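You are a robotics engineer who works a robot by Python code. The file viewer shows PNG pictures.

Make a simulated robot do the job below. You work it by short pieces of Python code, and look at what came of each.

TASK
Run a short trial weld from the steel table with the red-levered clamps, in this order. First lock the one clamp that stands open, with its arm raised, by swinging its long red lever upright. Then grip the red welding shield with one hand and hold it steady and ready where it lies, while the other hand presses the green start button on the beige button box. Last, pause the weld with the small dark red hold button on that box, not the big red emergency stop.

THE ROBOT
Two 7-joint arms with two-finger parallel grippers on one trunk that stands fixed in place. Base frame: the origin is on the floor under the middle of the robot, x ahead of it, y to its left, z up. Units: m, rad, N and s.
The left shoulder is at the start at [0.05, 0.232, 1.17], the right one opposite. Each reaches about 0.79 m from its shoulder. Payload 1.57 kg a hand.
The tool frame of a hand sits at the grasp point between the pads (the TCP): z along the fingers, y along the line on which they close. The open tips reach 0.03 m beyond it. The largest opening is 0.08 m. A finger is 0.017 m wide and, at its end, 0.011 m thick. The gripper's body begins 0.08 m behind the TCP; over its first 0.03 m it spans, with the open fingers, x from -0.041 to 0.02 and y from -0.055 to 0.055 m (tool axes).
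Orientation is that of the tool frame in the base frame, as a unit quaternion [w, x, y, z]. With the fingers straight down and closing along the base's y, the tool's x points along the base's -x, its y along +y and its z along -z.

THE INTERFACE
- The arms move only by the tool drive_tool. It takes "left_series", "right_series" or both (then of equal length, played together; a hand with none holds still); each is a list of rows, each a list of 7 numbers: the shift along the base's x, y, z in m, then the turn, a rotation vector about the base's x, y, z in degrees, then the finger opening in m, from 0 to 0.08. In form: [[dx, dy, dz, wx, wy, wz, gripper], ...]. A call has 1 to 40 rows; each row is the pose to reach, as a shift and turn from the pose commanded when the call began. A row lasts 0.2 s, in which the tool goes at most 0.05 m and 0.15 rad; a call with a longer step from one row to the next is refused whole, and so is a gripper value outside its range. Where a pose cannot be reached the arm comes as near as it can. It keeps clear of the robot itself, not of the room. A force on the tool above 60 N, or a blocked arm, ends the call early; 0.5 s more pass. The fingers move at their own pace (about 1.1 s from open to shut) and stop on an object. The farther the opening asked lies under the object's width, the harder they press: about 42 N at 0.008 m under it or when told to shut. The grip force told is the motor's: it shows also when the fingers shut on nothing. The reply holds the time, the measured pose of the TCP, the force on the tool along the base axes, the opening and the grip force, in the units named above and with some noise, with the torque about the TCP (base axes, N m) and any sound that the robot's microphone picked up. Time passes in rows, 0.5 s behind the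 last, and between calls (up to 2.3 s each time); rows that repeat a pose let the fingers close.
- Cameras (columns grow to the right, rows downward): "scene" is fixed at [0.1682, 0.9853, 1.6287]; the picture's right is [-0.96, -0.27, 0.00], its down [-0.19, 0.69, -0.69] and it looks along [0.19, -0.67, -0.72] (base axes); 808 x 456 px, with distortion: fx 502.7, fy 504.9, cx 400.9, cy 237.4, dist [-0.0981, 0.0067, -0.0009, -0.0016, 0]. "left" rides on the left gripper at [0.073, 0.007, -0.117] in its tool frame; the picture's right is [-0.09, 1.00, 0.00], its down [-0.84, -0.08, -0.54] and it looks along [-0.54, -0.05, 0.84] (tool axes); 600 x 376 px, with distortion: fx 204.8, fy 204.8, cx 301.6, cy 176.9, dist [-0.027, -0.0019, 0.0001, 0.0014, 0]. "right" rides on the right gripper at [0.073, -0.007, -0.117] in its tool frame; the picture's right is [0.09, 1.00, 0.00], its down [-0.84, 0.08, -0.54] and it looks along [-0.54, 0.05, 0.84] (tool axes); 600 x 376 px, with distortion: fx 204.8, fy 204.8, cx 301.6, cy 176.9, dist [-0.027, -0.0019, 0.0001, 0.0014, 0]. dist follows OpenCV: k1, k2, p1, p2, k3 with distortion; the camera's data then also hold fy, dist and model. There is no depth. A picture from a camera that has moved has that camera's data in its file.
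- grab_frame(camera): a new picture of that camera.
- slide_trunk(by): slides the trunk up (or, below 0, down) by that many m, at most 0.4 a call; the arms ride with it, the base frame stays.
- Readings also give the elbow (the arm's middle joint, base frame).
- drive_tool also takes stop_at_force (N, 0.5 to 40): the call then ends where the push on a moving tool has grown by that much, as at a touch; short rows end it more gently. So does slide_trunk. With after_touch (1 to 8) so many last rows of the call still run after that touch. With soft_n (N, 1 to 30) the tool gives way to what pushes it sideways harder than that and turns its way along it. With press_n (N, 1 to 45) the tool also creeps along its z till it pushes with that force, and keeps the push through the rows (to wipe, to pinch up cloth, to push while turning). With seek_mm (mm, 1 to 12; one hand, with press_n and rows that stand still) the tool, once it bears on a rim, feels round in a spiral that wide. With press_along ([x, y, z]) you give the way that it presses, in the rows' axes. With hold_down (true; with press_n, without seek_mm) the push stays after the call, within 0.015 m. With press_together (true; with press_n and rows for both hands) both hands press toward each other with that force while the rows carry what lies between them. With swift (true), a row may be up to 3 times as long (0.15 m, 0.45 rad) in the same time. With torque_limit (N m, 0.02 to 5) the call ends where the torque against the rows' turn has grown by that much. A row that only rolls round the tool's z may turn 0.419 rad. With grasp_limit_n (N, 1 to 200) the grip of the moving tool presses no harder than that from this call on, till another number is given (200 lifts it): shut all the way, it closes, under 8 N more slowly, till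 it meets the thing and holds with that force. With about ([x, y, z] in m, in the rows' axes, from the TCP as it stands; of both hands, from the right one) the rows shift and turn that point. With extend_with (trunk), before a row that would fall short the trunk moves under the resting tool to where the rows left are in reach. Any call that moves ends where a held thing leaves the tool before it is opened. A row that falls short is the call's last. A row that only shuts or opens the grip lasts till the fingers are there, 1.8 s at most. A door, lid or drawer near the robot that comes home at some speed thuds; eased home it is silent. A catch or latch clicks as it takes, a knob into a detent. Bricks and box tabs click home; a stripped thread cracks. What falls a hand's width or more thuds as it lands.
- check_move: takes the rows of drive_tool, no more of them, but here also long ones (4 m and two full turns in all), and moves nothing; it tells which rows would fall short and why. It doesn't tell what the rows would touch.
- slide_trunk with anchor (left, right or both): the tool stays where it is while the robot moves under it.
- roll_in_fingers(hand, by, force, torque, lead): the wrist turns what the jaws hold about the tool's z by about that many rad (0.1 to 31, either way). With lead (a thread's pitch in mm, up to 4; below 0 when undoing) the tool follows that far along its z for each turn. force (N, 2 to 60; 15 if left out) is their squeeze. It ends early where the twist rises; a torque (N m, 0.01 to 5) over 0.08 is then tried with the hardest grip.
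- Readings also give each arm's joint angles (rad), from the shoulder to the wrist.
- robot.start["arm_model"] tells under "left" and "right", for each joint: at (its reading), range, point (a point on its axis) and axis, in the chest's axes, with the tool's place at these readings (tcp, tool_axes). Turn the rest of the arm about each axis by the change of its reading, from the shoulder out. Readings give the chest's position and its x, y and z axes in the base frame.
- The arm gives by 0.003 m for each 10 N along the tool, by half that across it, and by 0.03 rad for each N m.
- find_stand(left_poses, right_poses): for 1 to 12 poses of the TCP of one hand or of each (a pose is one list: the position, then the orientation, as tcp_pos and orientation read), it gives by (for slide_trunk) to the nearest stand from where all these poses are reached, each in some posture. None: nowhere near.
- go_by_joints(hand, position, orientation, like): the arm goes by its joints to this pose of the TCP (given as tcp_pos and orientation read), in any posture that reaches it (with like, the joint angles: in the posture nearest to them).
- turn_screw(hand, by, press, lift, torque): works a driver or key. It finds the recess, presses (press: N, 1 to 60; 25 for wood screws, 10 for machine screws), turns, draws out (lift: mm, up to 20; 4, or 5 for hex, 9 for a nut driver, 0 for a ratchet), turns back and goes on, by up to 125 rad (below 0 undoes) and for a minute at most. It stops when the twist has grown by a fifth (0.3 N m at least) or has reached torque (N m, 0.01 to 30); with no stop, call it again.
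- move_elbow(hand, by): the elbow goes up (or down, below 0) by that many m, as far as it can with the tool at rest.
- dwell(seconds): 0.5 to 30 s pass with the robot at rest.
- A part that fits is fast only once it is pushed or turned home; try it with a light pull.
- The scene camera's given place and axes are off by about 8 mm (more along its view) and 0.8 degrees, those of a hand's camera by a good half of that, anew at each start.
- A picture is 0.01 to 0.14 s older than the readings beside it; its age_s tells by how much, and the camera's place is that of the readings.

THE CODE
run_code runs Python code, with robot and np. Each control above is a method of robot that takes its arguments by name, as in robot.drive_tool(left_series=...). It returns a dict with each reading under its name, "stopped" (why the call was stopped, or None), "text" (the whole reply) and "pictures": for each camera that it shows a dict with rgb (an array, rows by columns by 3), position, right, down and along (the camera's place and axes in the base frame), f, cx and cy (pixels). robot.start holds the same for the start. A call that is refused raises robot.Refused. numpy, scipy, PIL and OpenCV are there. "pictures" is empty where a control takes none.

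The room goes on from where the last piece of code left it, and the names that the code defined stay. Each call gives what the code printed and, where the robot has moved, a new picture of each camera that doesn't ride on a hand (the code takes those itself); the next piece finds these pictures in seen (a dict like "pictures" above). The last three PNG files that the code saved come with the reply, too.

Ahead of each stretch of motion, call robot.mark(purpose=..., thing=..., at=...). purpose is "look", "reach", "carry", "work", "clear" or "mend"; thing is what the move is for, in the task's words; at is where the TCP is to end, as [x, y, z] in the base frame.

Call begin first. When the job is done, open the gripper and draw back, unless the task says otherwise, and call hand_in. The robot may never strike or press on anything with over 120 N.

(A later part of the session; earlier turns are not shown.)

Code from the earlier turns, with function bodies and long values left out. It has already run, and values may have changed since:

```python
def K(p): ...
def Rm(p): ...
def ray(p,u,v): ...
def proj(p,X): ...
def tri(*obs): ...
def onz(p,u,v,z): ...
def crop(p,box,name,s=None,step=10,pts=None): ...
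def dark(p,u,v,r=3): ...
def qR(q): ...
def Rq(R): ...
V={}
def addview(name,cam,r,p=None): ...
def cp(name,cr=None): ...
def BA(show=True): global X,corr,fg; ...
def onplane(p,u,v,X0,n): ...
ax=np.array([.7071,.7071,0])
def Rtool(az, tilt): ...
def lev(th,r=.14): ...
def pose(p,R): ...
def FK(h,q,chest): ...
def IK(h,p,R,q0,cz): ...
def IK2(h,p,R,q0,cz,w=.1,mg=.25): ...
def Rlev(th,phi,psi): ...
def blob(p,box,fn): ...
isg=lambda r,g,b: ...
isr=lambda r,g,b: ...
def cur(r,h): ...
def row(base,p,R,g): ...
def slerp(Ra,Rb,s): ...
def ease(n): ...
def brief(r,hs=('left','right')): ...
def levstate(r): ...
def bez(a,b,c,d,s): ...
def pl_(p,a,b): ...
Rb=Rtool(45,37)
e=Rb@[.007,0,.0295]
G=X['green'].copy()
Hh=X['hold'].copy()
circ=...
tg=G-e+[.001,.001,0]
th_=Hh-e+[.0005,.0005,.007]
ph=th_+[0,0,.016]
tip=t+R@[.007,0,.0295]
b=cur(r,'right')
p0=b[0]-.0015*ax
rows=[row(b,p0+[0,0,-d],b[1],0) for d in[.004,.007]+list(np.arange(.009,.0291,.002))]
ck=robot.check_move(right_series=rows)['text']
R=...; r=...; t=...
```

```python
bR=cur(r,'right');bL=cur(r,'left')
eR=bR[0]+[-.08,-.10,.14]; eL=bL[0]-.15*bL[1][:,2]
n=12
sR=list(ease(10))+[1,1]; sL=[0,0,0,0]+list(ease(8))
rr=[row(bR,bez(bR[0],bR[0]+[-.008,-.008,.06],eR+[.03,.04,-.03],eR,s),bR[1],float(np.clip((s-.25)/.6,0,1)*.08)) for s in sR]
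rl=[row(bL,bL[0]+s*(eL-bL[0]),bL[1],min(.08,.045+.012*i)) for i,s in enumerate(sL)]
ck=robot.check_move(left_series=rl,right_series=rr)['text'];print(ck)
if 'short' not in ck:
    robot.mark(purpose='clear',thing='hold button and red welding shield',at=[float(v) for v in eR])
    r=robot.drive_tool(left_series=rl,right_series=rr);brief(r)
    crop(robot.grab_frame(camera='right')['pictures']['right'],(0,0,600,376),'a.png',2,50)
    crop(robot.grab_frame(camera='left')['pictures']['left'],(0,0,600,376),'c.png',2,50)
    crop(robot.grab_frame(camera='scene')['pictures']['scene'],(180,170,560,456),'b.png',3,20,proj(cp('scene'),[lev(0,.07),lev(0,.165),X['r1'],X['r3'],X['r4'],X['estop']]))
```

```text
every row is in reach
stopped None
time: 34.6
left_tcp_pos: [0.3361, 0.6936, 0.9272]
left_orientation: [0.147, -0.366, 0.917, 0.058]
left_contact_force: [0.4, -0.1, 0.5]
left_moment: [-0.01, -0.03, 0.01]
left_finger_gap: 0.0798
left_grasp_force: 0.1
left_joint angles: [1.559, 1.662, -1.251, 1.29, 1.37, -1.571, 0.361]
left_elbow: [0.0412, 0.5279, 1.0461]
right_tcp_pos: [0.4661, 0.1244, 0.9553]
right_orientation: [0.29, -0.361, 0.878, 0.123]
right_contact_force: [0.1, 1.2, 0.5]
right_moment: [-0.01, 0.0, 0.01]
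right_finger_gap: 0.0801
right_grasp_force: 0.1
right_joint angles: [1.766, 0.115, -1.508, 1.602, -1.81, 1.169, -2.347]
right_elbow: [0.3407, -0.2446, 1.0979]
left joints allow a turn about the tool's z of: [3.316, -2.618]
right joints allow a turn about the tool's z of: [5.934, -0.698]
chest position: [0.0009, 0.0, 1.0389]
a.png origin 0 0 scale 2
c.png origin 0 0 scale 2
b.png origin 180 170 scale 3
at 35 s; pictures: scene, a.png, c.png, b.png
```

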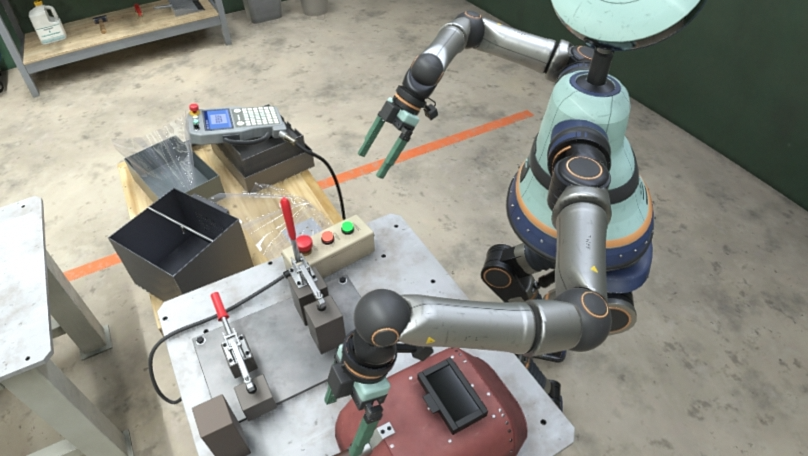

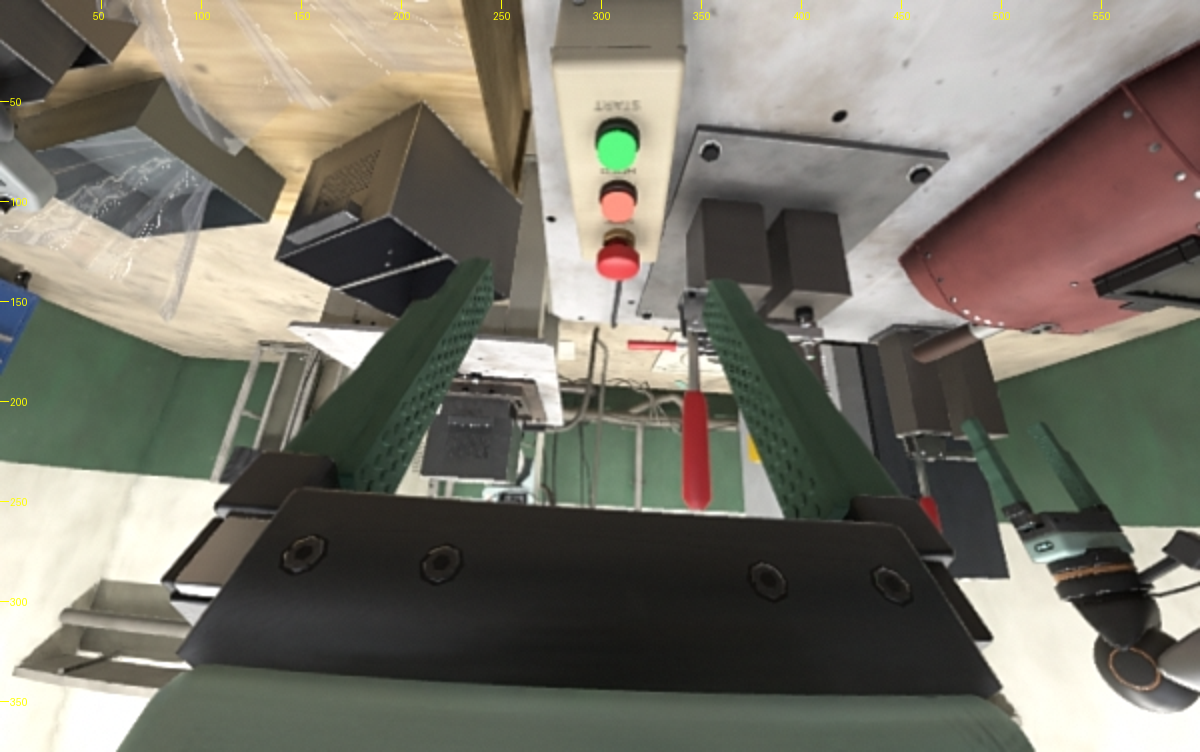

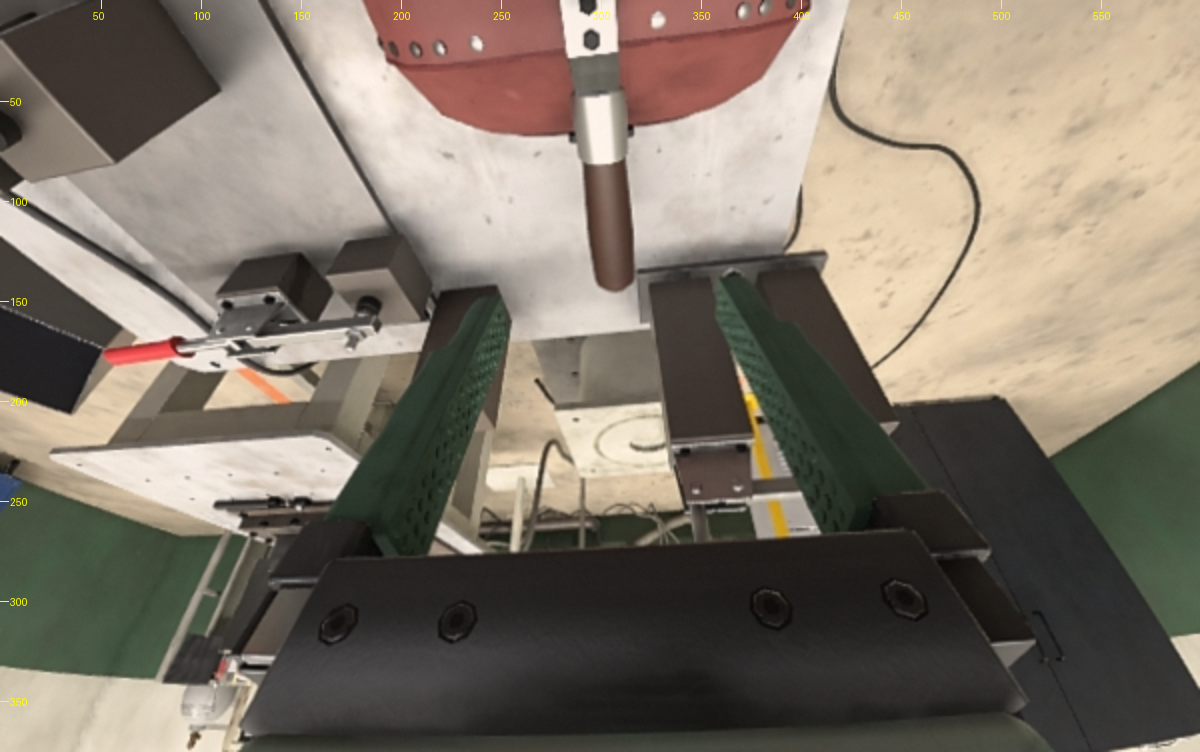

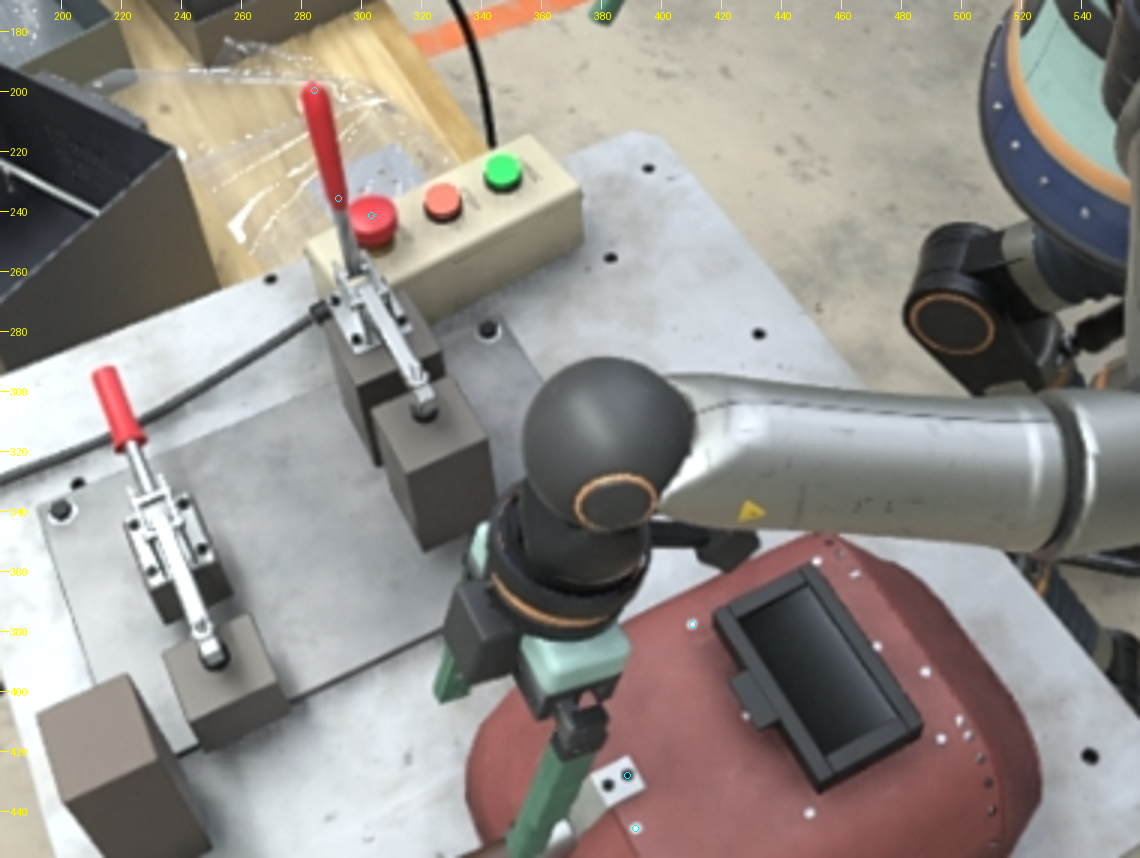

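Request:
hand_in()

```text
Handed in.
```

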